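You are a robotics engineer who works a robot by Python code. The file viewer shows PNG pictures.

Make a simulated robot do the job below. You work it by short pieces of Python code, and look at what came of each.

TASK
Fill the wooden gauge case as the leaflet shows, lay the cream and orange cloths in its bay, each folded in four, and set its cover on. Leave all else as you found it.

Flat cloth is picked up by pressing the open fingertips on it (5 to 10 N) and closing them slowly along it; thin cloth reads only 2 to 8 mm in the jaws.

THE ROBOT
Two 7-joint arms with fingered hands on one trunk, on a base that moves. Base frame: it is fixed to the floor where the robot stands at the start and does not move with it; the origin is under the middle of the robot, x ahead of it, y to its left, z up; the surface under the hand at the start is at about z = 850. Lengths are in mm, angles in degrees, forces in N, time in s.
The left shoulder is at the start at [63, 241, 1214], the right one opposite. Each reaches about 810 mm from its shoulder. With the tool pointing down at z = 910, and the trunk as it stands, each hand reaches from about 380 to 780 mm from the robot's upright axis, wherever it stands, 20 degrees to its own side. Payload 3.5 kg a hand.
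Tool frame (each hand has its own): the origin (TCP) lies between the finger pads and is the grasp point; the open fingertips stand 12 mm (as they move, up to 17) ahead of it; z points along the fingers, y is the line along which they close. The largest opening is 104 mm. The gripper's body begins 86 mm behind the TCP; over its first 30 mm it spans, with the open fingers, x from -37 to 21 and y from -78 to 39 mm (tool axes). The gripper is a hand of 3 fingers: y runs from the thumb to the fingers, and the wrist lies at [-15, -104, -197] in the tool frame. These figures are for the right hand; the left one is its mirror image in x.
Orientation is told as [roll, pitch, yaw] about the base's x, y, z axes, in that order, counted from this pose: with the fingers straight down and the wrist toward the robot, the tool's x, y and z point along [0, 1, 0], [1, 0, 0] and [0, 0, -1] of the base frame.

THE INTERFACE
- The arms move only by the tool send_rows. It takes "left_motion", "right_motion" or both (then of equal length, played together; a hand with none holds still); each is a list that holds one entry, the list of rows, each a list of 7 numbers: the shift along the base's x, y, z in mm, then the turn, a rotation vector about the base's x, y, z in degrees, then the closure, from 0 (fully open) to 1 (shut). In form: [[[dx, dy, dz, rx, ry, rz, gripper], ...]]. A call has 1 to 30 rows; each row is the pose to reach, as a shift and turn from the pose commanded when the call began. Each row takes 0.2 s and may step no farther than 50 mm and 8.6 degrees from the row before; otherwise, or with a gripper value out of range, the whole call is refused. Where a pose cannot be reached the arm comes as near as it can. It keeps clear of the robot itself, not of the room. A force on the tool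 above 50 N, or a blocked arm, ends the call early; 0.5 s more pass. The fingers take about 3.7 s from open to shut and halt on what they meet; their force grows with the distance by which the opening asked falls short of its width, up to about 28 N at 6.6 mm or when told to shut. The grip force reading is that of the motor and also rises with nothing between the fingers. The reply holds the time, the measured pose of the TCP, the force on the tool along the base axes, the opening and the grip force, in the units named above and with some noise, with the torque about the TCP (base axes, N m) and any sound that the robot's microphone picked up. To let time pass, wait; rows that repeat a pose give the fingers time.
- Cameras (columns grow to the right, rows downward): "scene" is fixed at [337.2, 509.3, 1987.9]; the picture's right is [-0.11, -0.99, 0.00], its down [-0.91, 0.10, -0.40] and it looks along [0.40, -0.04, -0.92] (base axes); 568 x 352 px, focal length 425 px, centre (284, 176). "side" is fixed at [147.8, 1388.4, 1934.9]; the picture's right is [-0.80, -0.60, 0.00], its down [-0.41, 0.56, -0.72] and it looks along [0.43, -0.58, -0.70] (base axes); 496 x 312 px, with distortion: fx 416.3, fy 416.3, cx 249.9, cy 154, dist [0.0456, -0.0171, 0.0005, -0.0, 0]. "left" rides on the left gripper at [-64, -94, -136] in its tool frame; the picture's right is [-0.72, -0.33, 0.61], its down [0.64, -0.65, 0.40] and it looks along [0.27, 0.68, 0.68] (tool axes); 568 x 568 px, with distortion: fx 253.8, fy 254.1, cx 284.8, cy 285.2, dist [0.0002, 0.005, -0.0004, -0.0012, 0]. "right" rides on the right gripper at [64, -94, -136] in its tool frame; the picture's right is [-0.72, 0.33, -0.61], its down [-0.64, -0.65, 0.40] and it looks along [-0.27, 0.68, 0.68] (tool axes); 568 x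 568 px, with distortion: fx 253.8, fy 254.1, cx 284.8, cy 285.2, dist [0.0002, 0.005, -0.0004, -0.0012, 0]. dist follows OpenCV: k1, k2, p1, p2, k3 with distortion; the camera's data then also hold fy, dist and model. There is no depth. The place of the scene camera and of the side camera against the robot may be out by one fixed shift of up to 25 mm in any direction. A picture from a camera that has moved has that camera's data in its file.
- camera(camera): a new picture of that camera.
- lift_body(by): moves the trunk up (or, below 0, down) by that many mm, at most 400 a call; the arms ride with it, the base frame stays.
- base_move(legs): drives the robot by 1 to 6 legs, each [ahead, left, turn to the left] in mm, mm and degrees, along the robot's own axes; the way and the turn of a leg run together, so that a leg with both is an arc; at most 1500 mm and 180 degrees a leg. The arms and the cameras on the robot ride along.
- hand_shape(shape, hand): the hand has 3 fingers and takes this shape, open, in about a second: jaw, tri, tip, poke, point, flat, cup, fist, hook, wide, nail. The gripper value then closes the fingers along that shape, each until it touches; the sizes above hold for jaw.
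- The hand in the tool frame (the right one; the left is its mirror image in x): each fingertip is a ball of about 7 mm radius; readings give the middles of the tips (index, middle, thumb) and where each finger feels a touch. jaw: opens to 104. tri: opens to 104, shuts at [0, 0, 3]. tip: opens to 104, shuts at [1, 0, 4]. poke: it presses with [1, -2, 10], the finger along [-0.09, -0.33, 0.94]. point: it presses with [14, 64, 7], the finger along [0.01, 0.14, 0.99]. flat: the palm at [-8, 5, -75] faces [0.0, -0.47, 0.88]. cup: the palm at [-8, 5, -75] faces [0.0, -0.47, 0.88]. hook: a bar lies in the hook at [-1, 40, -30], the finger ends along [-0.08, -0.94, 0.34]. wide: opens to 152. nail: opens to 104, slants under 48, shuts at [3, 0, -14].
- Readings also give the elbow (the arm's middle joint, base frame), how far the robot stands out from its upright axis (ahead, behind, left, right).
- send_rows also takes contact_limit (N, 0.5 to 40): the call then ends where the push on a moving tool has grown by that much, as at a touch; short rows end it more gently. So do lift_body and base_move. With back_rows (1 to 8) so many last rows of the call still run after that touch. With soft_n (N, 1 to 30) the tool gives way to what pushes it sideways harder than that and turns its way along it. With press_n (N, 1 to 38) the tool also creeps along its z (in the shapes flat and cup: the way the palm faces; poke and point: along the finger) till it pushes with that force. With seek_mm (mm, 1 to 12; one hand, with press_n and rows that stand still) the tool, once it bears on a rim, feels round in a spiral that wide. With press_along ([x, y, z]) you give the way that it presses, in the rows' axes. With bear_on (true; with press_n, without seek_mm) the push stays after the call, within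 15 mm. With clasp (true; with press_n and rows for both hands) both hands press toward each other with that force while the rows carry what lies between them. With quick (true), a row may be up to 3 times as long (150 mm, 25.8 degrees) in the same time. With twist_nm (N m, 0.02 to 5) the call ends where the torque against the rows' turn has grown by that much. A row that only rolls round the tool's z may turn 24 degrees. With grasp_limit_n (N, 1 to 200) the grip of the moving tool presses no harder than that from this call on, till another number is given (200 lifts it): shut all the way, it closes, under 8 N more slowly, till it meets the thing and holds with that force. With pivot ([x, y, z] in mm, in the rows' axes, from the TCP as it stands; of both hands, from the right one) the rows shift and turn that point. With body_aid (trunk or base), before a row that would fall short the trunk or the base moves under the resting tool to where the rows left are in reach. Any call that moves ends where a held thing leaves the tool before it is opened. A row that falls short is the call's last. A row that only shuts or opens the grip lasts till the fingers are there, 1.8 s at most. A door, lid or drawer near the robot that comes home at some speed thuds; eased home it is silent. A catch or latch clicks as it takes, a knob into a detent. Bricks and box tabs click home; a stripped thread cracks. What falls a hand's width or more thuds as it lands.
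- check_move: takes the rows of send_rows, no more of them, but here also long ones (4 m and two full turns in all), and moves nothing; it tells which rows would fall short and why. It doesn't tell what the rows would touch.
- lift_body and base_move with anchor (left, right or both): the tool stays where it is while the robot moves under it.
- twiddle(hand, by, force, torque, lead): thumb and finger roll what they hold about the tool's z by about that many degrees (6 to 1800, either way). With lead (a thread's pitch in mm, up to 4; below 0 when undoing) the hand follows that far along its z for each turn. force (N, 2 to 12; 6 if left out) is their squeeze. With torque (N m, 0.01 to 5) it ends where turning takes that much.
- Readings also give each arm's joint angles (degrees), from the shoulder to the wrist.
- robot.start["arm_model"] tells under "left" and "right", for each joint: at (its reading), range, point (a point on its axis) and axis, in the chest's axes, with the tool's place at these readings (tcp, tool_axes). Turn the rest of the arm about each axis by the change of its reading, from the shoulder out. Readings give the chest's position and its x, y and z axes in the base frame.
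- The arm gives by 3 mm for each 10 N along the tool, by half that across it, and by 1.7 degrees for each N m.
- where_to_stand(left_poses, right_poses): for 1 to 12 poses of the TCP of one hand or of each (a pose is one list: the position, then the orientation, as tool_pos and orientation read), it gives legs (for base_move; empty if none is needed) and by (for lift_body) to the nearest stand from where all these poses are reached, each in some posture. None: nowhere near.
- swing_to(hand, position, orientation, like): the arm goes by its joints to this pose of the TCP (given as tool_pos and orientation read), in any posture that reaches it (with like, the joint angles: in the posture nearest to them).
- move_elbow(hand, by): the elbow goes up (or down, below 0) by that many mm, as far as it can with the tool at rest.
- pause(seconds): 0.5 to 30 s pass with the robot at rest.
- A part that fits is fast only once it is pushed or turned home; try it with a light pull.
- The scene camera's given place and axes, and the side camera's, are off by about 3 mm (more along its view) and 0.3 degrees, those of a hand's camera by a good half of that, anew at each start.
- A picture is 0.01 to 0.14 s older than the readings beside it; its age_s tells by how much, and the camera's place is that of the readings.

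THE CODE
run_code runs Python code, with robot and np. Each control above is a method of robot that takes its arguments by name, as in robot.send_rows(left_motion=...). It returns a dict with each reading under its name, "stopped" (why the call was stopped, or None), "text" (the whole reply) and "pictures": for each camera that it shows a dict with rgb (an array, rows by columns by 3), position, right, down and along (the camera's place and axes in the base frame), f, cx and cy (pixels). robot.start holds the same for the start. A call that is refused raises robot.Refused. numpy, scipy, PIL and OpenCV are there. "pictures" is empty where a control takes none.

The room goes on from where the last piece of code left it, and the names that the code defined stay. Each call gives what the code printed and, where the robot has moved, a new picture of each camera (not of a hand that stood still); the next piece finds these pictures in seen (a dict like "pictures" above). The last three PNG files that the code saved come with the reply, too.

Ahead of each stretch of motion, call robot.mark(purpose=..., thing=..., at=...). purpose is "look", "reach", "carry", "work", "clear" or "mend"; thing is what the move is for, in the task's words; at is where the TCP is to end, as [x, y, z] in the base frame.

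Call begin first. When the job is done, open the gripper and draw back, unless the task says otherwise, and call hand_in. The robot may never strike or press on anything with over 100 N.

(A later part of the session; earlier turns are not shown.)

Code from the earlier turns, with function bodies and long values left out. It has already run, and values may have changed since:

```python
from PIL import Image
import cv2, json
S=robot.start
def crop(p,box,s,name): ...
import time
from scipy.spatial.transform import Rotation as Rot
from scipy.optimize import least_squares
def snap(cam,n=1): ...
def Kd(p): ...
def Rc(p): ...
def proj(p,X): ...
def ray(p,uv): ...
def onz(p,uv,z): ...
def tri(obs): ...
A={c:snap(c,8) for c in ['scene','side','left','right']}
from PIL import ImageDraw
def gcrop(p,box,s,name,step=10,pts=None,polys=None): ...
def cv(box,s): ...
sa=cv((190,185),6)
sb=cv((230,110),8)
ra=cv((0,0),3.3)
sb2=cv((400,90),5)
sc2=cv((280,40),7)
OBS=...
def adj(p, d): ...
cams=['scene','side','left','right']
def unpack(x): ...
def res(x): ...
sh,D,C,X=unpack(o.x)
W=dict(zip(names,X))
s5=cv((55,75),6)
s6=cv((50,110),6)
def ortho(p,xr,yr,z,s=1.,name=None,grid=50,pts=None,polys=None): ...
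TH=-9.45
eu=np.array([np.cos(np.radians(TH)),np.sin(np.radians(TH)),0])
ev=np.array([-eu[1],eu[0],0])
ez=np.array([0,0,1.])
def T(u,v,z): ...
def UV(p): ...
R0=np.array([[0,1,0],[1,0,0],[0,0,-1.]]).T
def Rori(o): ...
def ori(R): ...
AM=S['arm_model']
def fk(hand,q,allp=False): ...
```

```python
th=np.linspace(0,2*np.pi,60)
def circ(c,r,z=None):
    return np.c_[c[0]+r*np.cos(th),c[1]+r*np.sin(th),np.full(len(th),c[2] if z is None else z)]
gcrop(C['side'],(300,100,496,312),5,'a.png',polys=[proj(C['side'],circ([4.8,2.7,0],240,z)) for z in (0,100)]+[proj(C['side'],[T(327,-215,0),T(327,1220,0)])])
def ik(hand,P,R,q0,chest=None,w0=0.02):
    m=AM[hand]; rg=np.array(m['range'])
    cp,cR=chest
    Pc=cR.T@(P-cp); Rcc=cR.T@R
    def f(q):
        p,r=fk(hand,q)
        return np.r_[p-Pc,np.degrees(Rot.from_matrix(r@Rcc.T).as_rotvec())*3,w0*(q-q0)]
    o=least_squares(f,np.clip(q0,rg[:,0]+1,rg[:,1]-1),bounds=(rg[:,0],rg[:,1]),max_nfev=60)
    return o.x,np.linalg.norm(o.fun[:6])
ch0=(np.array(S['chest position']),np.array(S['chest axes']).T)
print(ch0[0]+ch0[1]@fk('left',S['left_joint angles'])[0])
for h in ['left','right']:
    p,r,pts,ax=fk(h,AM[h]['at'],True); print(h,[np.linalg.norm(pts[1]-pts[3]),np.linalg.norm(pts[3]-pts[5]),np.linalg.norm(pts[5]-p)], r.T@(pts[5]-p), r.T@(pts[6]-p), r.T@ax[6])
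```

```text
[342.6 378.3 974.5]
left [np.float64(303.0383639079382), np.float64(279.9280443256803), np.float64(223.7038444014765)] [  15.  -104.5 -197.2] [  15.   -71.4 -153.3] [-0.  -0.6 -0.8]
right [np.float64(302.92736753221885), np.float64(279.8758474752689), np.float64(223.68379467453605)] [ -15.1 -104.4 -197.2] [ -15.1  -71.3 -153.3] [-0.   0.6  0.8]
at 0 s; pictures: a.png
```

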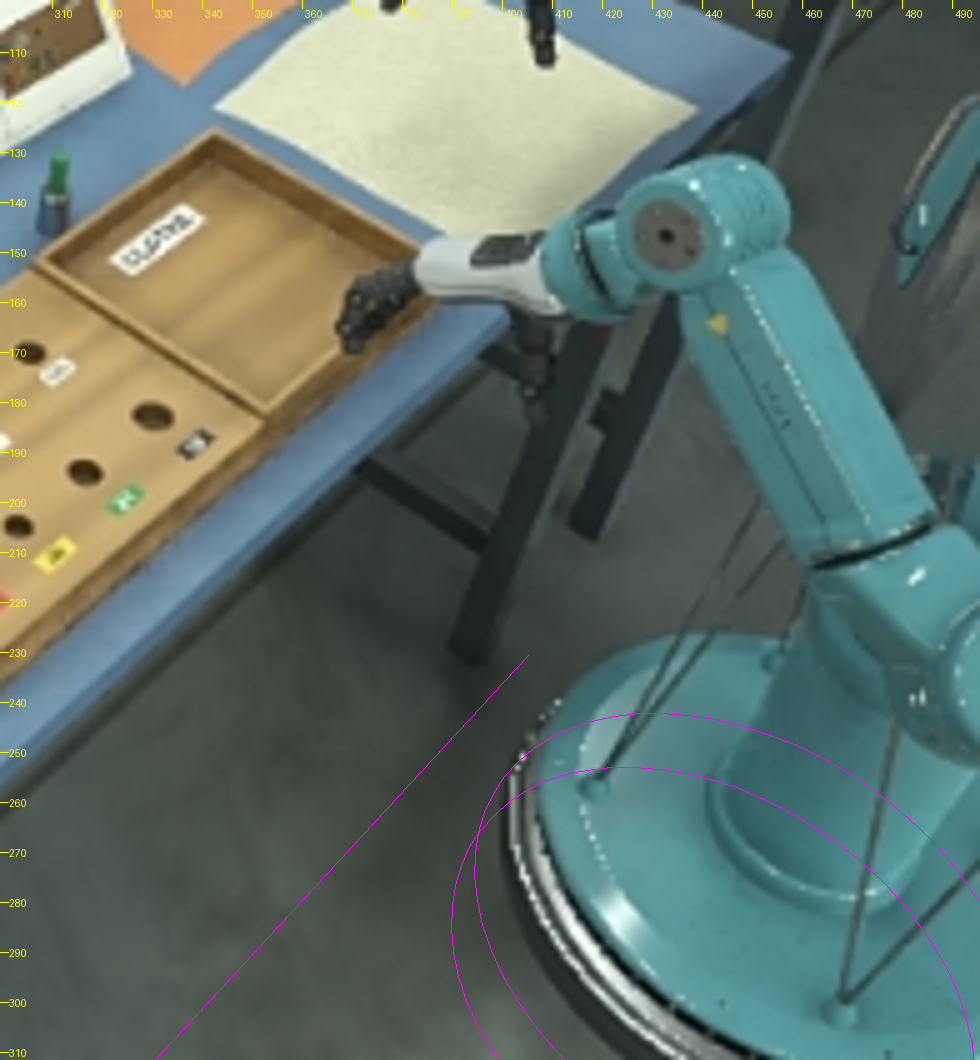

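```python
ST={'r':S}; LOG=[]
def upd(r,show=True,hands=('left','right')):
    if 'left_tool_pos' in r or 'right_tool_pos' in r:
        n=dict(ST['r']); n.update(r); ST['r']=n
    if show:
        s='t=%.1f stop=%s'%(r.get('clock',-1),r.get('stopped'))
        for h in hands:
            if h+'_tool_pos' in r:
                s+='\n %s pos %s uv %s ori %s F %s M %s gap %s gf %s elbow %s q %s'%(h,np.array(r[h+'_tool_pos']),UV(r[h+'_tool_pos']),np.array(r[h+'_orientation']),np.array(r[h+'_ft_force']),r[h+'_moment'],r[h+'_finger_gap'],r[h+'_grasp_force'],np.array(r[h+'_elbow']),np.array(r[h+'_joint angles']))
        print(s)
        ex=[l for l in r['text'].split('\n') if not any(l.startswith(k) for k in ['clock','left_tool','right_tool','left_ori','right_ori','left_ft','right_ft','left_mom','right_mom','left_finger','right_finger','left_grasp','right_grasp','left_shape','right_shape','left_joint','right_joint','left_elbow','right_elbow','trunk travel','robot x','stands out','chest'])]
        if ex: print(' |',' ; '.join(ex))
    return r
def pose(h): r=ST['r']; return np.array(r[h+'_tool_pos'],float),Rori(r[h+'_orientation'])
def chest(): r=ST['r']; return np.array(r['chest position'],float),np.array(r['chest axes'],float).T
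def basepose():
    cp,cR=chest(); hd=np.degrees(np.arctan2(-cR[0,1],cR[1,1])); b=ST['r']['robot x, y, heading']
    return np.array([b[0],b[1],hd])
def leg_to(x,y,hd):
    b=basepose(); dth=np.radians(hd-b[2]); a=np.radians(b[2])+dth/2
    d=np.array([x-b[0],y-b[1]]); k=1 if abs(dth)<1e-4 else dth/(2*np.sin(dth/2))
    return [float(k*(np.cos(a)*d[0]+np.sin(a)*d[1])),float(k*(-np.sin(a)*d[0]+np.cos(a)*d[1])),float(np.degrees(dth))]
def mark(p,t,at): robot.mark(purpose=p,thing=t,at=[float(round(x,1)) for x in at])
g=T(10,670,0); lg=leg_to(g[0],g[1],TH); print(lg)
mark('reach','green plug gauge',[W['gtop'][0],W['gtop'][1],905])
r=upd(robot.base_move(legs=[lg])); print(r['text'])
```

```text
[60.66362781760736, 664.5660860726468, -9.45]
t=3.7 stop=None
 left pos [512.3 973.6 975. ] uv [ 345.5 1044.5  975. ] ori [ 0.   0.  -9.3] F [0.2 0.4 0.4] M [-0.05, 0.08, -0.02] gap 103.7 gf 0.0 elbow [ 200. 1127. 1035.] q [-17.   49.1  35.  143.6  53.5 -87.6  22.6]
 right pos [ 586.2  641.9 1000.4] uv [ 472.9  729.4 1000.4] ori [ 0.   0.  -9.3] F [-0.5  0.6  0.1] M [-0.1, -0.03, -0.05] gap 103.7 gf 0.0 elbow [ 434.  370. 1172.] q [  88.3    3.5  -84.8   99.8 -134.9   98.2  -89.2]
clock: 3.7
left_tool_pos: [512.3, 973.6, 975.0]
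left_orientation: [0.0, 0.0, -9.3]
left_ft_force: [0.2, 0.4, 0.4]
left_moment: [-0.05, 0.08, -0.02]
left_finger_gap: 103.7
left_grasp_force: 0.0
left_shape: jaw
left_fingertips: [[-6.7, 58.4, 2.7], [11.2, 58.6, 4.5], [-0.8, -58.6, 2.3]]
left_joint angles: [-17.0, 49.1, 35.0, 143.6, 53.5, -87.6, 22.6]
left_elbow: [200.0, 1127.0, 1035.0]
right_tool_pos: [586.2, 641.9, 1000.4]
right_orientation: [0.0, 0.0, -9.3]
right_ft_force: [-0.5, 0.6, 0.1]
right_moment: [-0.1, -0.03, -0.05]
right_finger_gap: 103.7
right_grasp_force: 0.0
right_shape: jaw
right_fingertips: [[6.3, 57.1, 2.7], [-10.3, 59.7, 4.8], [0.2, -58.6, 1.3]]
right_joint angles: [88.3, 3.5, -84.8, 99.8, -134.9, 98.2, -89.2]
right_elbow: [434.0, 370.0, 1172.0]
trunk travel left (down, up): [-311.0, 443.0]
robot x, y, heading: [115.5, 652.9, -9.2]
stands out: [540.0, 240.0, 550.0, 300.0]
chest position: [155.5, 648.2, 1216.7]
chest axes: [[0.98, -0.1595, -0.1189], [0.1607, 0.987, 0.0005], [0.1173, -0.0196, 0.9929]]
at 4 s; pictures: scene, right, left, side
```

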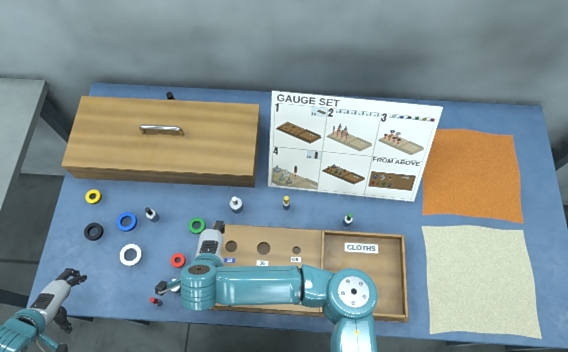

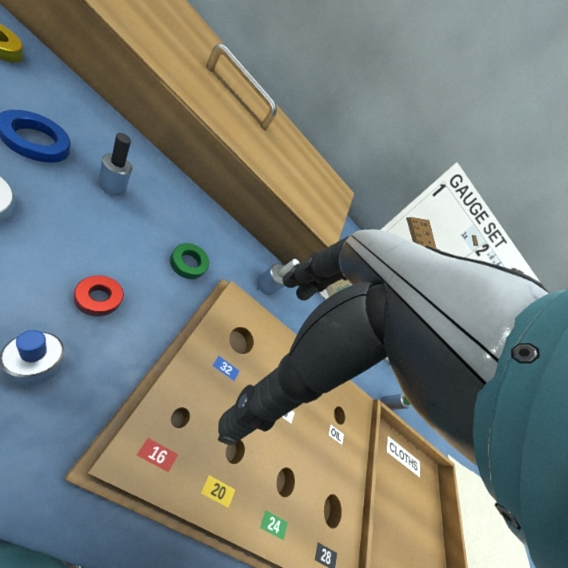

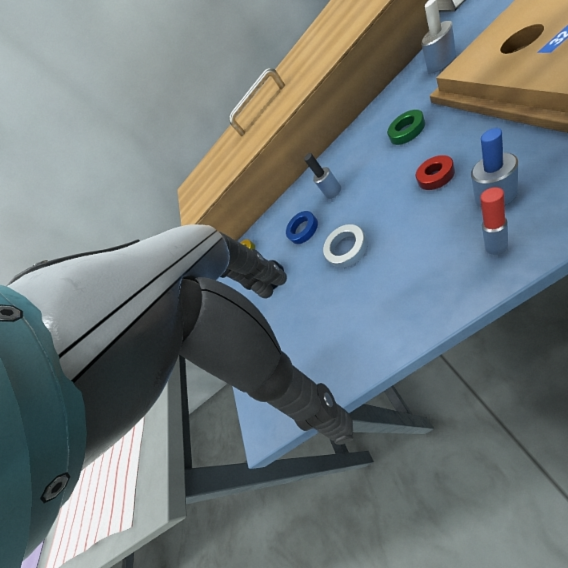

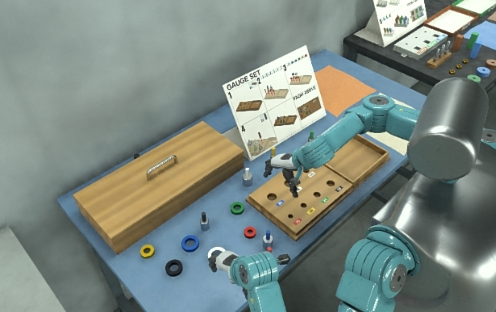

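```python
from scipy.ndimage import map_coordinates, gaussian_filter
HD={'left':D['left'].copy(),'right':D['right'].copy()}
RAW={'A_left':A['left'],'A_right':A['right']}
def hs(h,name=None,n=4):
    p=snap(h,n); p['hand']=h; p['tcp'],p['Rt']=pose(h); p['tips']=ST['r'][h+'_fingertips']
    if name: RAW[name]=p
    return adj(p,HD[h])
A['left']['hand']='left';A['right']['hand']='right'
B={h:hs(h,'B_'+h) for h in ['left','right']}
DIA=dict(R=16,Y=20,G=24,K=28,B=32,W=36)
TOP=dict(R='rtop',Y='ytop',G='gtop',K='ktop',B='btop',W='wtop')
def model_polys(p):
    L=[]
    for c,d in DIA.items():
        L.append(circ(W['h'+c],d/2+.3)); L.append(circ(W['r'+c],d/2)); L.append(circ(W['r'+c],d/2+12))
        L.append(circ(W[TOP[c]],6.5)); L.append(circ(W[TOP[c]],d/2,850)); L.append(circ(W[TOP[c]],d/2,888))
    L.append(circ(W['hO'],10))
    return [proj(p,l) for l in L if ((l-p['position'])@p['along']).min()>30]
gcrop(B['right'],(0,100,380,560),3,'a.png',20,polys=model_polys(B['right']))
gcrop(B['left'],(260,0,568,300),4.2,'b.png',20,polys=model_polys(B['left']))
```

```text
at 4 s; pictures: a.png, b.png
```

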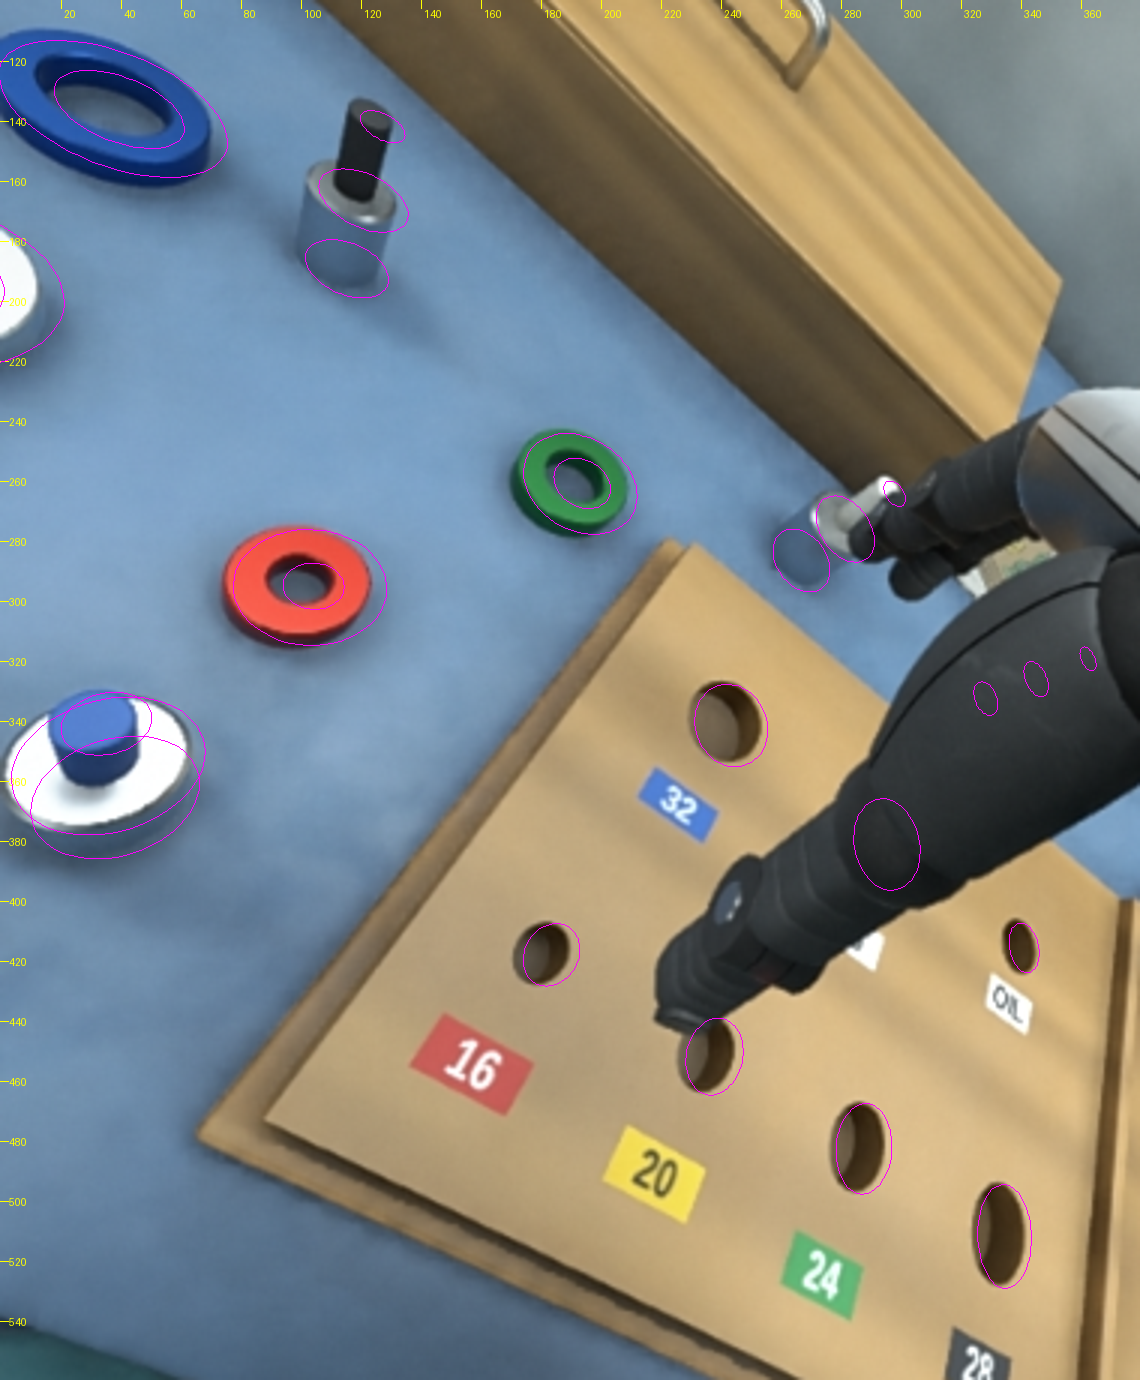

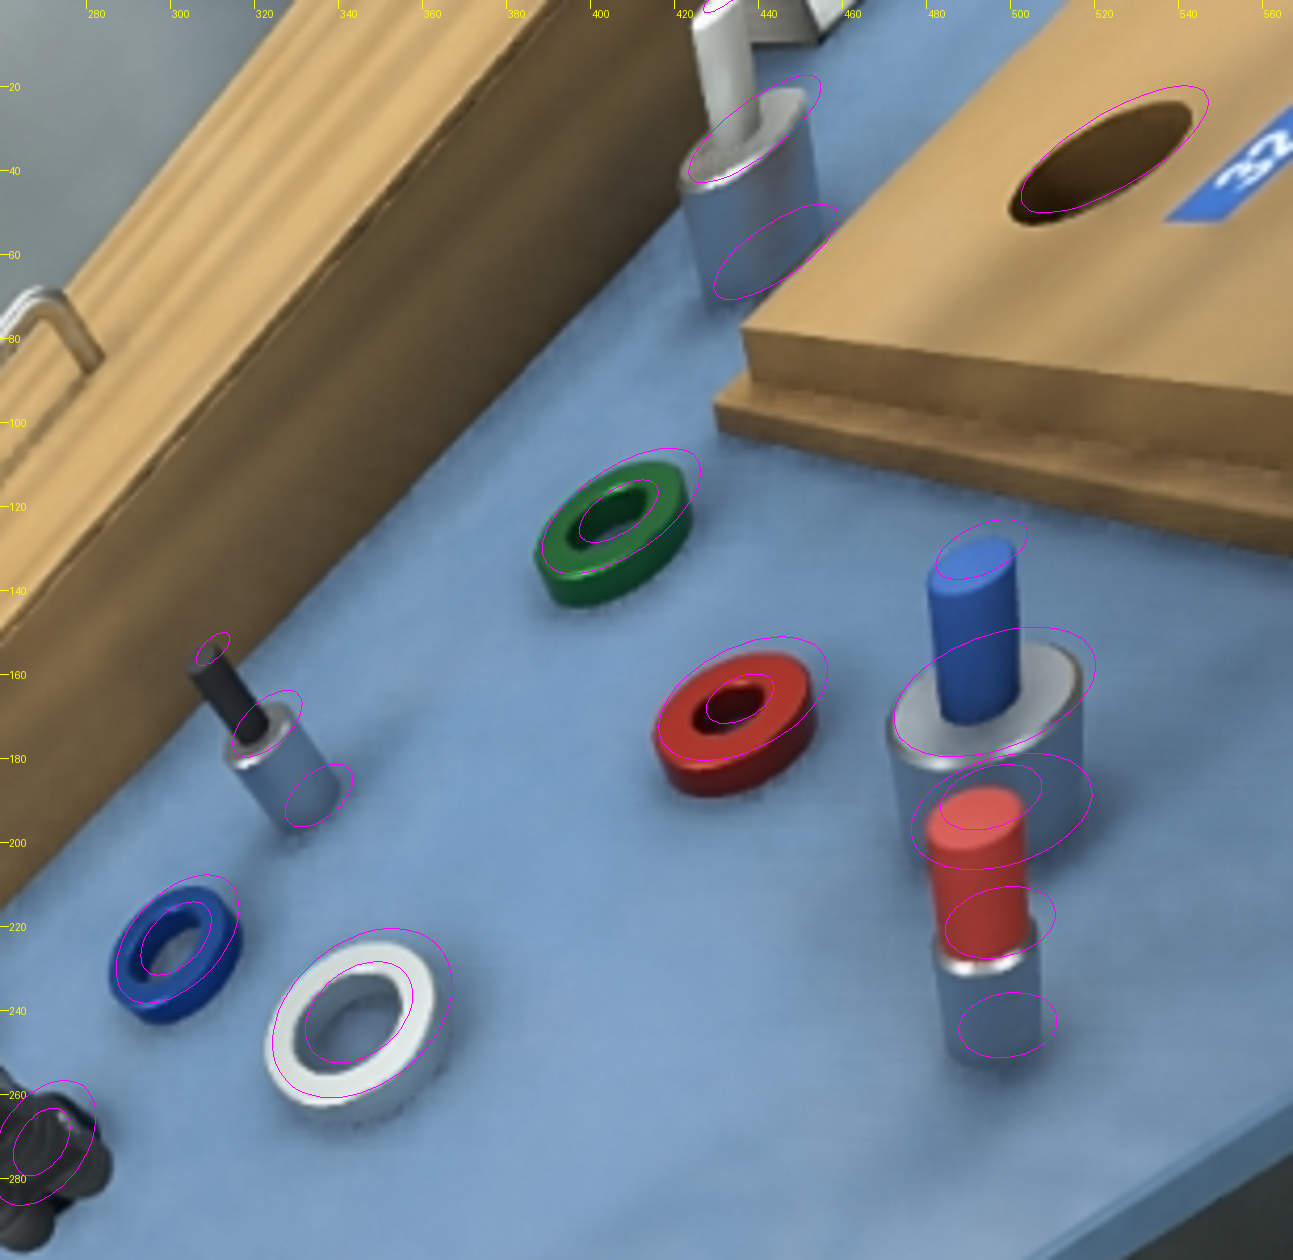

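```python
def _img(p,sig=0.6):
    k='_g%.1f'%sig
    if k not in p:
        f=p['f32'] if 'f32' in p else p['rgb'].astype(np.float32)
        p[k]=np.stack([gaussian_filter(f[...,i],sig) for i in range(3)],-1)
    return p[k]
def samp(im,uv):
    return np.stack([map_coordinates(im[...,i],[uv[...,1],uv[...,0]],order=1,mode='nearest') for i in range(3)],-1)
def edges(p,uv,nr,w=2.,mask=None):
    im=_img(p); s=np.arange(-w-1,w+1.01,0.25)
    Q=uv[:,None,:]+nr[:,None,:]*s[None,:,None]
    v=samp(im,Q); g=np.linalg.norm(v[:,4:]-v[:,:-4],axis=-1); ss=s[2:-2]
    i=np.clip(g.argmax(1),2,len(ss)-3); idx=np.arange(len(i))
    a,b,c=g[idx,i-2],g[idx,i],g[idx,i+2]
    off=ss[i]+np.clip(0.5*(a-c)/np.minimum(a-2*b+c,-1e-6),-1,1)*0.5
    ok=(np.abs(off)<w)&(uv[:,0]>2)&(uv[:,1]>2)&(uv[:,0]<im.shape[1]-3)&(uv[:,1]<im.shape[0]-3)
    return uv+nr*off[:,None],b*ok
def cpts(p,c,r,a):
    P=np.c_[c[0]+r*np.cos(a),c[1]+r*np.sin(a),np.full(len(a),c[2])]
    uv=proj(p,P); t=proj(p,P+0.1*np.c_[-np.sin(a),np.cos(a),0*a])-uv
    n=np.c_[t[:,1],-t[:,0]]; n/=np.linalg.norm(n,axis=1,keepdims=True)
    return uv,n
def fitcirc(p,c,r,search=6,arc=None,freer=True,w=1.5,minfrac=0.3):
    c=np.array(c,float); a=np.linspace(0,2*np.pi,72,endpoint=False)
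    if arc is not None:   # arc in degrees relative to the direction toward the camera
        a0=np.arctan2(p['position'][1]-c[1],p['position'][0]-c[0]); a=a0+np.radians(np.linspace(arc[0],arc[1],60))
    im=_img(p,0.8)
    if search:
        uv,n=cpts(p,c,r,a); best=(-1,0,0)
        for du in np.arange(-search,search+.1,0.5):
            dv=np.arange(-search,search+.1,0.5)
            Q=uv[None]+np.c_[np.full(len(dv),du),dv][:,None,:]
            g=np.sqrt(np.linalg.norm(samp(im,Q+n*.7)-samp(im,Q-n*.7),axis=-1)).mean(1)
            if g.max()>best[0]: best=(g.max(),du,dv[g.argmax()])
        c=onz(p,proj(p,c)[0]+best[1:],c[2])
    for it in range(3):
        uv,n=cpts(p,c,r,a); e,g=edges(p,uv,n,w); k=g>minfrac*np.median(g[g>0])
        def f(x):
            u2,_=cpts(p,[x[0],x[1],c[2]],x[2] if freer else r,a[k]); return ((u2-e[k])*n[k]).sum(1)
        o=least_squares(f,[c[0],c[1],r],loss='cauchy',f_scale=0.25)
        c=np.array([o.x[0],o.x[1],c[2]]); r=o.x[2] if freer else r
    return c,r,np.median(np.abs(o.fun)),k.mean()
RAW['scene']=A['scene'];RAW['side']=A['side']
O2={k:{({'left':'A_left','right':'A_right'}.get(c,c)):uv for c,uv in o.items()} for k,o in OBS.items()}
def addc(k,pn,p,r,**kw):
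    c,rr,e,fr=fitcirc(p,W[k],r,**kw); print(k,pn,c,'d=%.2f e=%.2f %.2f'%(2*rr,e,fr)); O2.setdefault(k,{})[pn]=proj(p,c)[0]; return circ(c,rr)
pl={n:[] for n in ['B_right','B_left','scene','side']}
for c in 'BRGKY': pl['B_right'].append(addc('h'+c,'B_right',B['right'],DIA[c]/2+.3))
pl['B_right'].append(addc('hO','B_right',B['right'],10.3))
pl['B_left'].append(addc('hB','B_left',B['left'],16.3))
for c in 'GRB': pl['B_right'].append(addc('r'+c,'B_right',B['right'],DIA[c]/2+.5,search=8))
for c in 'GRBW': pl['B_left'].append(addc('r'+c,'B_left',B['left'],DIA[c]/2+.5,search=6))
for cam in ['scene','side']:
    for c in 'BRGKYW': pl[cam].append(addc('h'+c,cam,C[cam],DIA[c]/2+.3,search=0,w=1))
    pl[cam].append(addc('hO',cam,C[cam],10.3,search=0,w=1))
gcrop(B['right'],(0,100,380,560),3,'a.png',20,polys=[proj(B['right'],l) for l in pl['B_right']])
gcrop(B['left'],(260,0,568,300),4.2,'b.png',20,polys=[proj(B['left'],l) for l in pl['B_left']])
```

```text
hB B_right [633.  615.  879.1] d=31.96 e=0.08 1.00
hR B_right [539.3 645.7 879.1] d=16.32 e=0.09 1.00
hG B_right [517.5 516.5 879.1] d=23.97 e=0.09 1.00
hK B_right [505.6 445.3 879.1] d=27.91 e=0.08 1.00
hY B_right [528.8 583.1 879.1] d=20.21 e=0.09 0.76
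hO B_right [604.  443.8 879.1] d=21.62 e=0.09 1.00
hB B_left [633.1 615.2 879.1] d=32.07 e=0.11 1.00
rG B_right [707.7 708.9 861.9] d=25.19 e=0.15 1.00
rR B_right [615.5 761.3 861.9] d=17.64 e=0.12 1.00
rB B_right [739.5 904.  861.8] d=32.80 e=0.15 1.00
rG B_left [708.  708.3 861.9] d=24.26 e=0.19 0.86
rR B_left [616.  760.8 861.9] d=16.96 e=0.20 1.00
rB B_left [739.7 903.4 861.8] d=32.05 e=0.13 1.00
rW B_left [643.6 887.9 861.9] d=36.58 e=0.12 1.00
hB scene [632.8 611.7 879.1] d=31.23 e=0.10 1.00
hR scene [539.6 642.5 879.1] d=15.33 e=0.09 1.00
hG scene [517.7 513.3 879.1] d=24.16 e=0.12 1.00
hK scene [505.4 441.6 879.1] d=27.96 e=0.11 1.00
hY scene [529.1 579.9 879.1] d=19.41 e=0.10 1.00
hW scene [618.5 526.3 879.1] d=35.37 e=0.08 1.00
hO scene [604.4 440.  879.1] d=21.78 e=0.10 1.00
hB side [632.7 611.7 879.1] d=31.07 e=0.11 1.00
hR side [539.4 643.  879.1] d=15.13 e=0.09 1.00
hG side [517.5 513.7 879.1] d=22.00 e=0.08 1.00
hK side [505.3 442.1 879.1] d=26.34 e=0.10 1.00
hY side [529.4 579.8 879.1] d=17.95 e=0.06 1.00
hW side [618.5 526.9 879.1] d=34.23 e=0.08 1.00
hO side [603.6 441.  879.1] d=21.45 e=0.10 1.00
at 4 s; pictures: a.png, b.png
```

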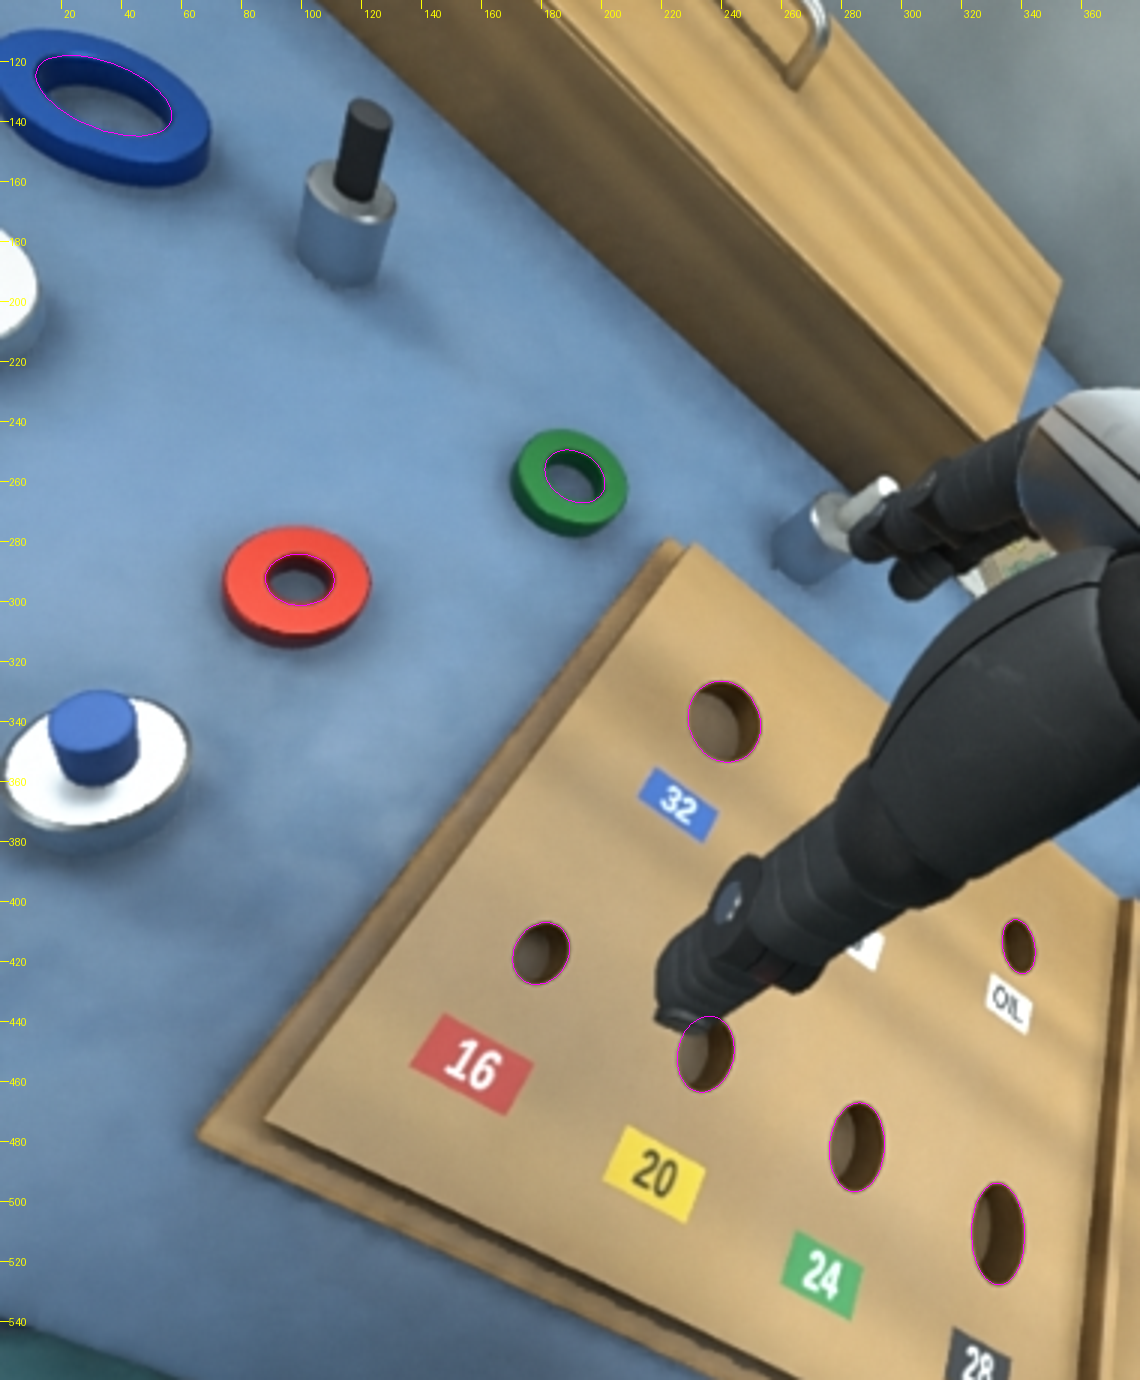

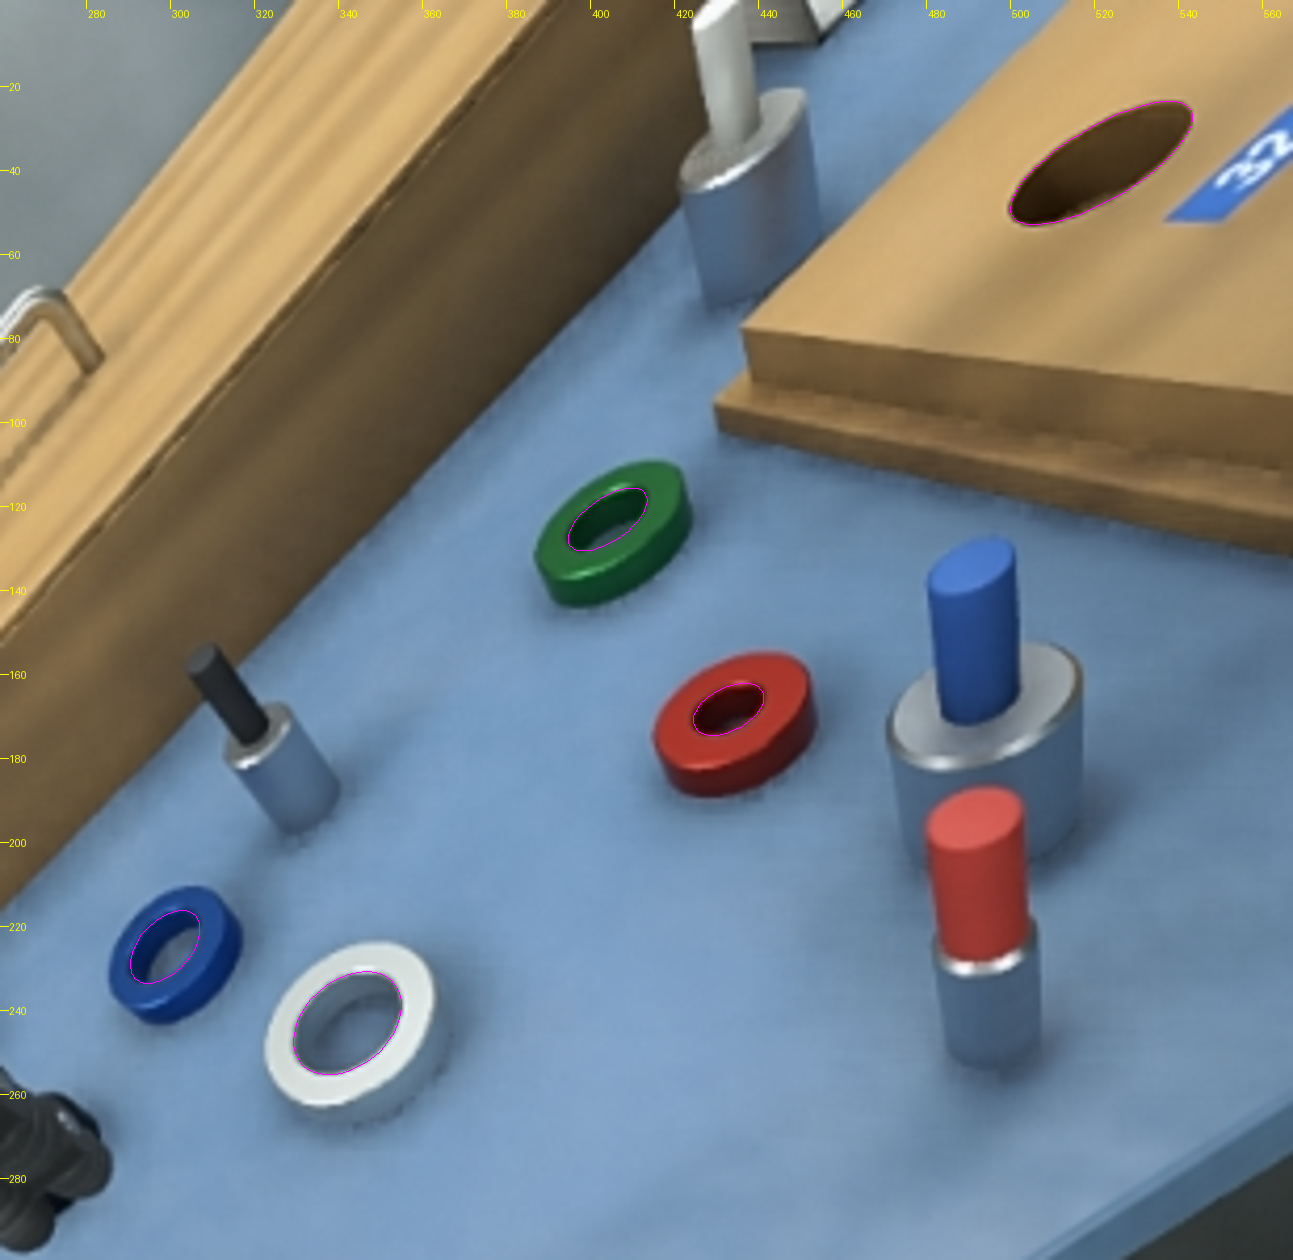

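```python
lb=cv((260,0),4.2); rb=cv((0,100),3)
O2['ktop'].update(B_right=rb(370,114),B_left=lb(204,659))
O2['btop'].update(B_right=rb(93,719),B_left=lb(971,565))
O2['rtop'].update(B_left=lb(975,818))
O2['wtop'].update(B_right=rb(888,487),B_left=lb(717,14))
O2['cvFL']=dict(scene=s5(158,126),side=s6(138,511))
O2['cvFR']=dict(scene=s5(1226,175),side=s6(916,64))
O2['cvNL']=dict(scene=s5(37,546),side=s6(368,772))
O2['cvNR']=dict(scene=s5(1188,606),side=s6(1162,242),B_right=rb(1062,281))
O2['vial']=dict(scene=s5(686,118),side=s6(520,272))
O2['blkFL']=dict(scene=sa(143,232),side=sb(153,685),B_right=rb(696,544),B_left=lb(741,328))
O2['blkNL']=dict(side=sb(527,987),B_right=rb(264,1118))
W['blkFL']=np.array([695,655,879.]);W['blkNL']=np.array([490,685,879.])
from scipy.sparse import lil_matrix
def BA(verbose=True,tablez=None):
    global W,HD,C,PC
    names=list(O2); pics=sorted({p for o in O2.values() for p in o}); hp=[p for p in pics if p not in('scene','side')]
    stands=sorted({RAW[p].get('stand',p[0]) for p in hp})
    n0=3+24; n1=n0+6*len(hp); n2=n1+3*len(stands)
    def unpack(x):
        sh=x[:3]; D={c:x[3+6*i:9+6*i] for i,c in enumerate(cams)}; P={}
        for c in ('scene','side'):
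            q=adj(RAW[c],D[c]); q['position']=q['position']+sh; P[c]=q
        for i,pn in enumerate(hp):
            q=adj(RAW[pn],D[RAW[pn]['hand']]+x[n0+6*i:n0+6*i+6])
            j=stands.index(RAW[pn].get('stand',pn[0])); s=x[n1+3*j:n1+3*j+3]
            Rz=Rot.from_euler('z',s[2],degrees=True).as_matrix(); c0=np.array([500,600,0.])
            q['position']=Rz@(q['position']-c0)+c0+[s[0],s[1],0]
            for k in('right','down','along'): q[k]=Rz@q[k]
            P[pn]=q
        return sh,D,P,x[n2:].reshape(-1,3)
    idx={pn:[i for i,k in enumerate(names) if pn in O2[k]] for pn in pics}
    UVs={pn:np.array([O2[names[i]][pn] for i in idx[pn]]) for pn in pics}
    def res(x):
        sh,D,P,X=unpack(x); r=[sh/14]
        for c in cams:
            k=1 if c in('scene','side') else 0.55
            r+= [D[c][:3]/(np.array([3,3,5])*k),D[c][3:]/(0.3*k)]
        r.append((x[n0:n1].reshape(-1,6)/np.array([.4,.4,.4,.06,.06,.06])).ravel())
        for j,s in enumerate(stands): r.append(x[n1+3*j:n1+3*j+3]/(np.array([.01,.01,.001]) if s==REF else np.array([4,4,.3])))
        for pn in pics: r.append(((proj(P[pn],X[idx[pn]])-UVs[pn])/0.3).ravel())
        Z={k:X[i][2] for i,k in enumerate(names)}
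        for g,s in [(['cTL','cTR','cBR','cBL'],.2),(['hB','hW','hO','hR','hY','hG','hK','blkFL','blkNL'],.2),(['rY','rK','rB','rW','rG','rR'],.3),(['crFL','orNL','orNR','orFR','crNL'],1.),(list(TOP.values()),.4)]:
            z=np.array([Z[k] for k in g]); r.append((z-z.mean())/s)
        r.append([(Z['crFL']-852)/3])
        return np.concatenate(r)
    o=least_squares(res,np.r_[np.zeros(n2),np.array([W[k] for k in names]).ravel()],loss='soft_l1',x_scale='jac',max_nfev=40)
    sh,D,P,X=unpack(o.x); W.update(zip(names,X)); HD={h:D[h].copy() for h in('left','right')}; C.update(scene=P['scene'],side=P['side']); PC=P
    print(sh,o.cost,'stands',dict(zip(stands,np.round(o.x[n1:n2].reshape(-1,3),2).tolist())))
    for c in cams: print(c,np.round(D[c],2).tolist())
    if verbose:
        for k in names: print(k,W[k],UV(W[k]),'maxerr %.1f'%max(np.abs(proj(P[c],W[k])[0]-uv).max() for c,uv in O2[k].items()))
REF='B'
t0=time.time(); BA(); print(time.time()-t0)
```

```text
[ 0.4 -7.5  8.8] 174.25519215880354 stands {'A': [-0.42, 2.17, 0.05], 'B': [0.0, -0.0, -0.0]}
scene [0.24, 1.58, 2.69, 0.11, 0.12, 0.15]
side [-0.7, -2.08, -1.96, -0.11, 0.19, 0.04]
left [0.85, 0.97, 1.31, 0.02, -0.03, -0.03]
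right [1.18, -1.0, -1.62, -0.13, -0.01, -0.19]
cTL [616.4 309.3 861.7] [557.3 406.3 861.7] maxerr 0.4
cTR [601.5 220.1 861.7] [557.2 315.9 861.7] maxerr 1.4
cBR [578.2 224.3 861.8] [533.5 316.2 861.8] maxerr 0.3
cBL [592.9 313.2 861.6] [533.4 406.3 861.6] maxerr 0.4
gtop [673.8 293.  923.5] [616.5 399.6 923.5] maxerr 0.3
ytop [738.9 455.6 923.3] [654.1 570.8 923.3] maxerr 0.4
wtop [750.2 595.6 923.4] [642.2 710.7 923.4] maxerr 0.5
rimFR [613.2 153.1 888.3] [579.8 251.7 888.3] maxerr 0.6
lfBR [715.1  92.6 855.5] [690.2 208.7 855.5] maxerr 0.1
lfBL [805.2 501.7 854. ] [711.9 627.  854. ] maxerr 0.0
crFL [642.8  86.9 851. ] [619.9 191.2 851. ] maxerr 0.3
orNL [674.9  76.2 851. ] [653.2 185.9 851. ] maxerr 0.2
orNR [ 623.1 -200.2  850.6] [647.5 -95.2 850.6] maxerr 0.4
orFR [ 897.3 -258.4  851. ] [ 927.6 -107.5  851. ] maxerr 0.2
lfTR [ 861.7   61.  1114.1] [ 840.   201.6 1114.1] maxerr 0.2
crNL [363.4 130.4 850.8] [337.1 188.3 850.8] maxerr 0.2
plNR [396.5 180.5 859.1] [361.5 243.2 859.1] maxerr 0.0
hB [633.3 614.5 878.9] [523.8 710.2 878.9] maxerr 0.3
hW [619.1 529.4 878.8] [523.8 623.8 878.8] maxerr 0.0
hO [604.4 443.1 878.8] [523.4 536.4 878.8] maxerr 0.2
hR [539.6 645.5 878.9] [426.3 725.3 878.9] maxerr 0.1
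hY [529.  582.8 878.9] [426.2 661.7 878.9] maxerr 0.2
hG [517.7 516.2 878.8] [426.  594.2 878.8] maxerr 0.1
hK [505.7 444.7 878.8] [425.9 521.7 878.8] maxerr 0.2
rY [ 823.5 1000.8  862.7] [ 648.  1122.4  862.7] maxerr 0.1
rK [719.2 992.7 862.6] [ 546.5 1097.3  862.6] maxerr 0.4
rB [738.8 903.  862.7] [ 580.6 1012.   862.7] maxerr 0.2
rW [643.1 887.6 862.7] [488.7 981.1 862.7] maxerr 0.3
rG [707.1 708.6 862.8] [581.2 815.1 862.8] maxerr 0.1
rR [615.4 760.9 862.7] [482.2 851.6 862.7] maxerr 0.2
ktop [744.4 827.6 923.5] [598.4 938.6 923.5] maxerr 0.3
btop [545.5 763.7 923.4] [412.7 842.9 923.4] maxerr 0.6
rtop [509.  810.  923.5] [369.1 882.6 923.5] maxerr 0.3
cvFL [1114.  1024.9  939.1] [ 930.6 1193.9  939.1] maxerr 0.2
cvFR [1031.4  504.7  940. ] [934.5 667.2 940. ] maxerr 0.0
cvNL [ 889.4 1060.7  937.6] [ 703.1 1192.3  937.6] maxerr 0.2
cvNR [ 769.4  611.9 1036.8] [ 658.4  730.  1036.8] maxerr 30.9
vial [1107.   771.7  919.7] [965.3 943.  919.7] maxerr 0.2
blkFL [699.4 655.1 878.8] [582.4 761.  878.8] maxerr 1.4
blkNL [490.5 690.6 878.8] [370.4 761.8 878.8] maxerr 0.3
2.598282814025879
at 4 s; pictures: none, as the robot has not moved
```

```python
O2['cvFR']['B_right']=O2['cvNR'].pop('B_right'); W['cvNR']=np.array([806,540,937.]); BA(False)
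print({k:UV(W[k]) for k in ['gtop','ytop','hG','hY','cvNR','cvFR','vial']})
from scipy.spatial.transform import Slerp
GR={'left':0.,'right':0.}
def gval(mm): return float(np.clip(1-mm/104.,0,1))
def dense(P0,R0_,wps,rad):
    # wps: list of (pos,R or None); corners are rounded by quadratic blends
    Ps=[P0]+[np.array(w[0],float) for w in wps]; Rs=[R0_]
    for w in wps: Rs.append(Rs[-1] if w[1] is None else w[1])
    n=len(Ps); sl=Slerp(np.arange(n),Rot.from_matrix(np.array(Rs)))
    def lin(t): i=min(int(t),n-2); return Ps[i]+(t-i)*(Ps[i+1]-Ps[i])
    L=[np.linalg.norm(Ps[i+1]-Ps[i])+1e-6 for i in range(n-1)]
    ts=np.linspace(0,n-1,200*(n-1)+1); out=[]
    for t in ts:
        p=lin(t); i=int(round(t))
        if 0<i<n-1:
            a=min(rad/L[i-1],.5); b=min(rad/L[i],.5)
            if -a<t-i<b:
                s=0.5*(t-i+a)/a if t<i else 0.5+0.5*(t-i)/b
                p=(1-s)**2*lin(i-a)+2*s*(1-s)*Ps[i]+s*s*lin(i+b)
        out.append(p)
    return np.array(out),sl(ts),ts
def plan(h,wps,g=None,v=42,acc=16,rad=45,vr=7.5,n=None,gspan=(0,1),start=None):
    P0,R0_=start or pose(h); P,R,ts=dense(P0,R0_,wps,rad)
    dl=np.linalg.norm(np.diff(P,axis=0),axis=1); da=np.degrees((R[1:]*R[:-1].inv()).magnitude())
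    s=np.r_[0,np.cumsum(np.maximum(dl,da*v/vr)+1e-9)]; Ltot=s[-1]
    vp=min(v,np.sqrt(Ltot*acc)); Tt=Ltot/vp+vp/acc
    g0=GR[h]; g1=g0 if g is None else g
    N=n or max(1,int(np.ceil(Tt-0.3)))
    if Tt>N and vp*Tt/N>48: N=int(np.ceil(Tt))
    def st(t):
        ta=vp/acc
        return .5*acc*t*t if t<ta else (Ltot-.5*acc*(Tt-t)**2 if t>Tt-ta else .5*acc*ta*ta+vp*(t-ta))
    rows=[]
    for k in range(1,N+1):
        sk=st(Tt*k/N); i=np.interp(sk,s,np.arange(len(s))); i0=min(int(i),len(s)-2); f=i-i0
        p=P[i0]*(1-f)+P[i0+1]*f; r=R[i0]*Rot.from_rotvec((R[i0].inv()*R[i0+1]).as_rotvec()*f)
        rv=np.degrees((r*Rot.from_matrix(R0_).inv()).as_rotvec())
        gg=g0+(g1-g0)*np.clip((k/N-gspan[0])/(gspan[1]-gspan[0])*1.0,0,1) if gspan!=(0,1) else g1
        rows.append([float(x) for x in np.r_[p-P0,rv,gg]])
    return rows
def send(left=None,right=None,show=True,**kw):
    a={}
    if left is not None: a['left_motion']=[left]
    if right is not None: a['right_motion']=[right]
    r=robot.send_rows(**a,**kw)
    if left is not None: GR['left']=left[-1][6]
    if right is not None: GR['right']=right[-1][6]
    return upd(r,show,[h for h,x in(('left',left),('right',right)) if x is not None])
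def chk(h,rows):
    r=robot.check_move(**{h+'_motion':[rows]}); print('check',h,len(rows),r['text'] if isinstance(r,dict) else r)
PK=('g','v','acc','rad','vr','n','gspan')
def go(h,wps,show=True,**kw):
    pk={k:kw.pop(k) for k in PK if k in kw}
    return send(**{h:plan(h,wps,**pk)},show=show,**kw)
def Ry(yaw,pitch=0,roll=0):
    return Rot.from_euler('z',TH+yaw,degrees=True).as_matrix()@Rot.from_euler('xy',[roll,pitch],degrees=True).as_matrix()@R0
def tcp_for(h,obj,R,off): return np.array(obj,float)-R@np.array(off,float)
def xy(p,z): return np.array([p[0],p[1],z],float)
OFFP={'right':[-2.3,0.8,0],'left':[2.3,0.8,0]}
Rg=Ry(10)
pre=tcp_for('right',xy(W['gtop'],960),Rg,OFFP['right'])
rows=plan('right',[(pre+T(-25,40,35),Rg),(pre,Rg)],g=gval(46)); chk('right',rows); print(np.array(rows))
chk('right',plan('right',[(pre,Rg),(xy(pre,908),Rg),(xy(pre,970),Rg),(xy(W['hG'],970),Rg),(xy(W['hG'],918),Rg)]))
```

```text
[ 1.8 -8.2  8.2] 42.704673528826774 stands {'A': [-0.35, 2.43, 0.06], 'B': [0.0, -0.0, -0.0]}
scene [0.43, 1.04, 2.27, 0.2, 0.15, 0.14]
side [-0.61, -1.42, -2.06, -0.11, 0.16, 0.06]
left [0.96, 0.85, 1.39, 0.01, -0.04, -0.03]
right [0.97, -1.02, -1.74, -0.13, -0.05, -0.17]
{'gtop': array([616.3, 399.7, 923.7]), 'ytop': array([653.9, 570.7, 923.5]), 'hG': array([426. , 594.1, 879. ]), 'hY': array([426.2, 661.7, 879. ]), 'cvNR': array([706.9, 665.1, 937.2]), 'cvFR': array([934.9, 667.2, 938.6]), 'vial': array([964.8, 942.6, 919.5])}
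check right 12 every row is in reach
right fingertips at the last pose, as now bent (base frame): [[731.0, 302.0, 957.0], [732.0, 285.0, 956.0], [614.0, 295.0, 958.0]]
[[   1.6   -7.    -0.1    0.     0.     0.2    0.6]
 [   6.3  -28.    -0.5    0.     0.     0.9    0.6]
 [  14.1  -62.6   -1.1    0.     0.     2.     0.6]
 [  22.9 -101.4   -1.8    0.     0.     3.3    0.6]
 [  31.6 -140.2   -2.5    0.     0.     4.6    0.6]
 [  40.4 -178.9   -3.2    0.     0.     5.8    0.6]
 [  49.2 -217.7   -3.9    0.     0.     7.1    0.6]
 [  57.9 -256.5   -4.6    0.     0.     8.3    0.6]
 [  67.4 -294.8   -8.9    0.     0.     9.7    0.6]
 [  77.7 -325.2  -23.3    0.     0.     9.9    0.6]
 [  84.3 -341.2  -36.1    0.     0.     9.9    0.6]
 [  86.5 -346.5  -40.4    0.     0.     9.9    0.6]]
check right 20 every row is in reach
right fingertips at the last pose, as now bent (base frame): [[576.0, 523.0, 915.0], [577.0, 506.0, 914.0], [459.0, 516.0, 916.0]]
at 4 s; pictures: scene, side
```

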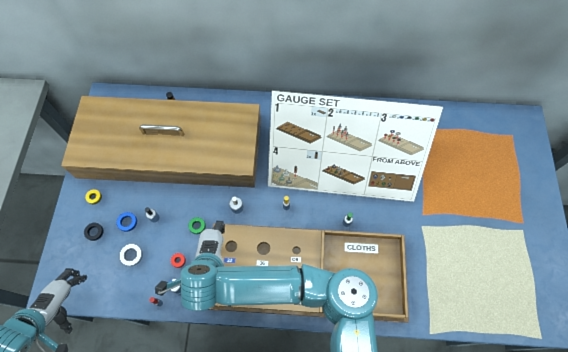

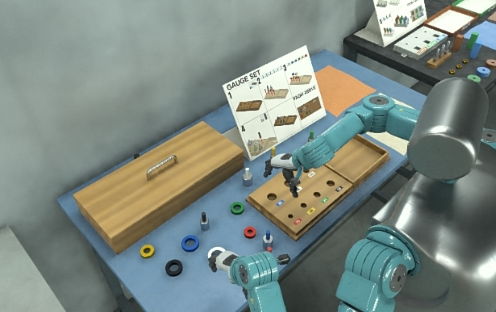

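```python
mark('reach','green plug gauge',xy(pre,908))
pre=xy(pre,945)
go('right',[(pre+T(-25,40,45),Rg),(pre,Rg)],g=gval(46))
print(pre,ST['r']['right_fingertips'])
p=hs('right','B_r1')
def plug_polys(p,c,top=None,zb=850):
    t=W[TOP[c]] if top is None else top; d=DIA[c]
    return [proj(p,l) for l in [circ(t,6.5),circ(t,d/2,zb),circ(t,d/2,zb+38)]]
gcrop(p,(120,220,380,480),4.5,'a.png',20,polys=plug_polys(p,'G'))
```

```text
t=6.4 stop=None
 right pos [672.4 295.8 944.9] uv [614.7 402.2 944.9] ori [0.2 0.1 0.4] F [-0.4  0.5  0.3] M [-0.05, -0.02, -0.04] gap 45.6 gf 0.2 elbow [ 313.  167. 1165.] q [  82.8   49.3  -82.9   88.4 -119.8   54.7 -143.5]
 | right joints allow a turn about the tool's z of: [120.0, -10.0]
[672.7 295.4 945. ] [[6.0, 30.6, 3.3], [-11.4, 30.6, 3.8], [0.3, -30.7, 3.0]]
at 6 s; pictures: scene, right, side, a.png
```

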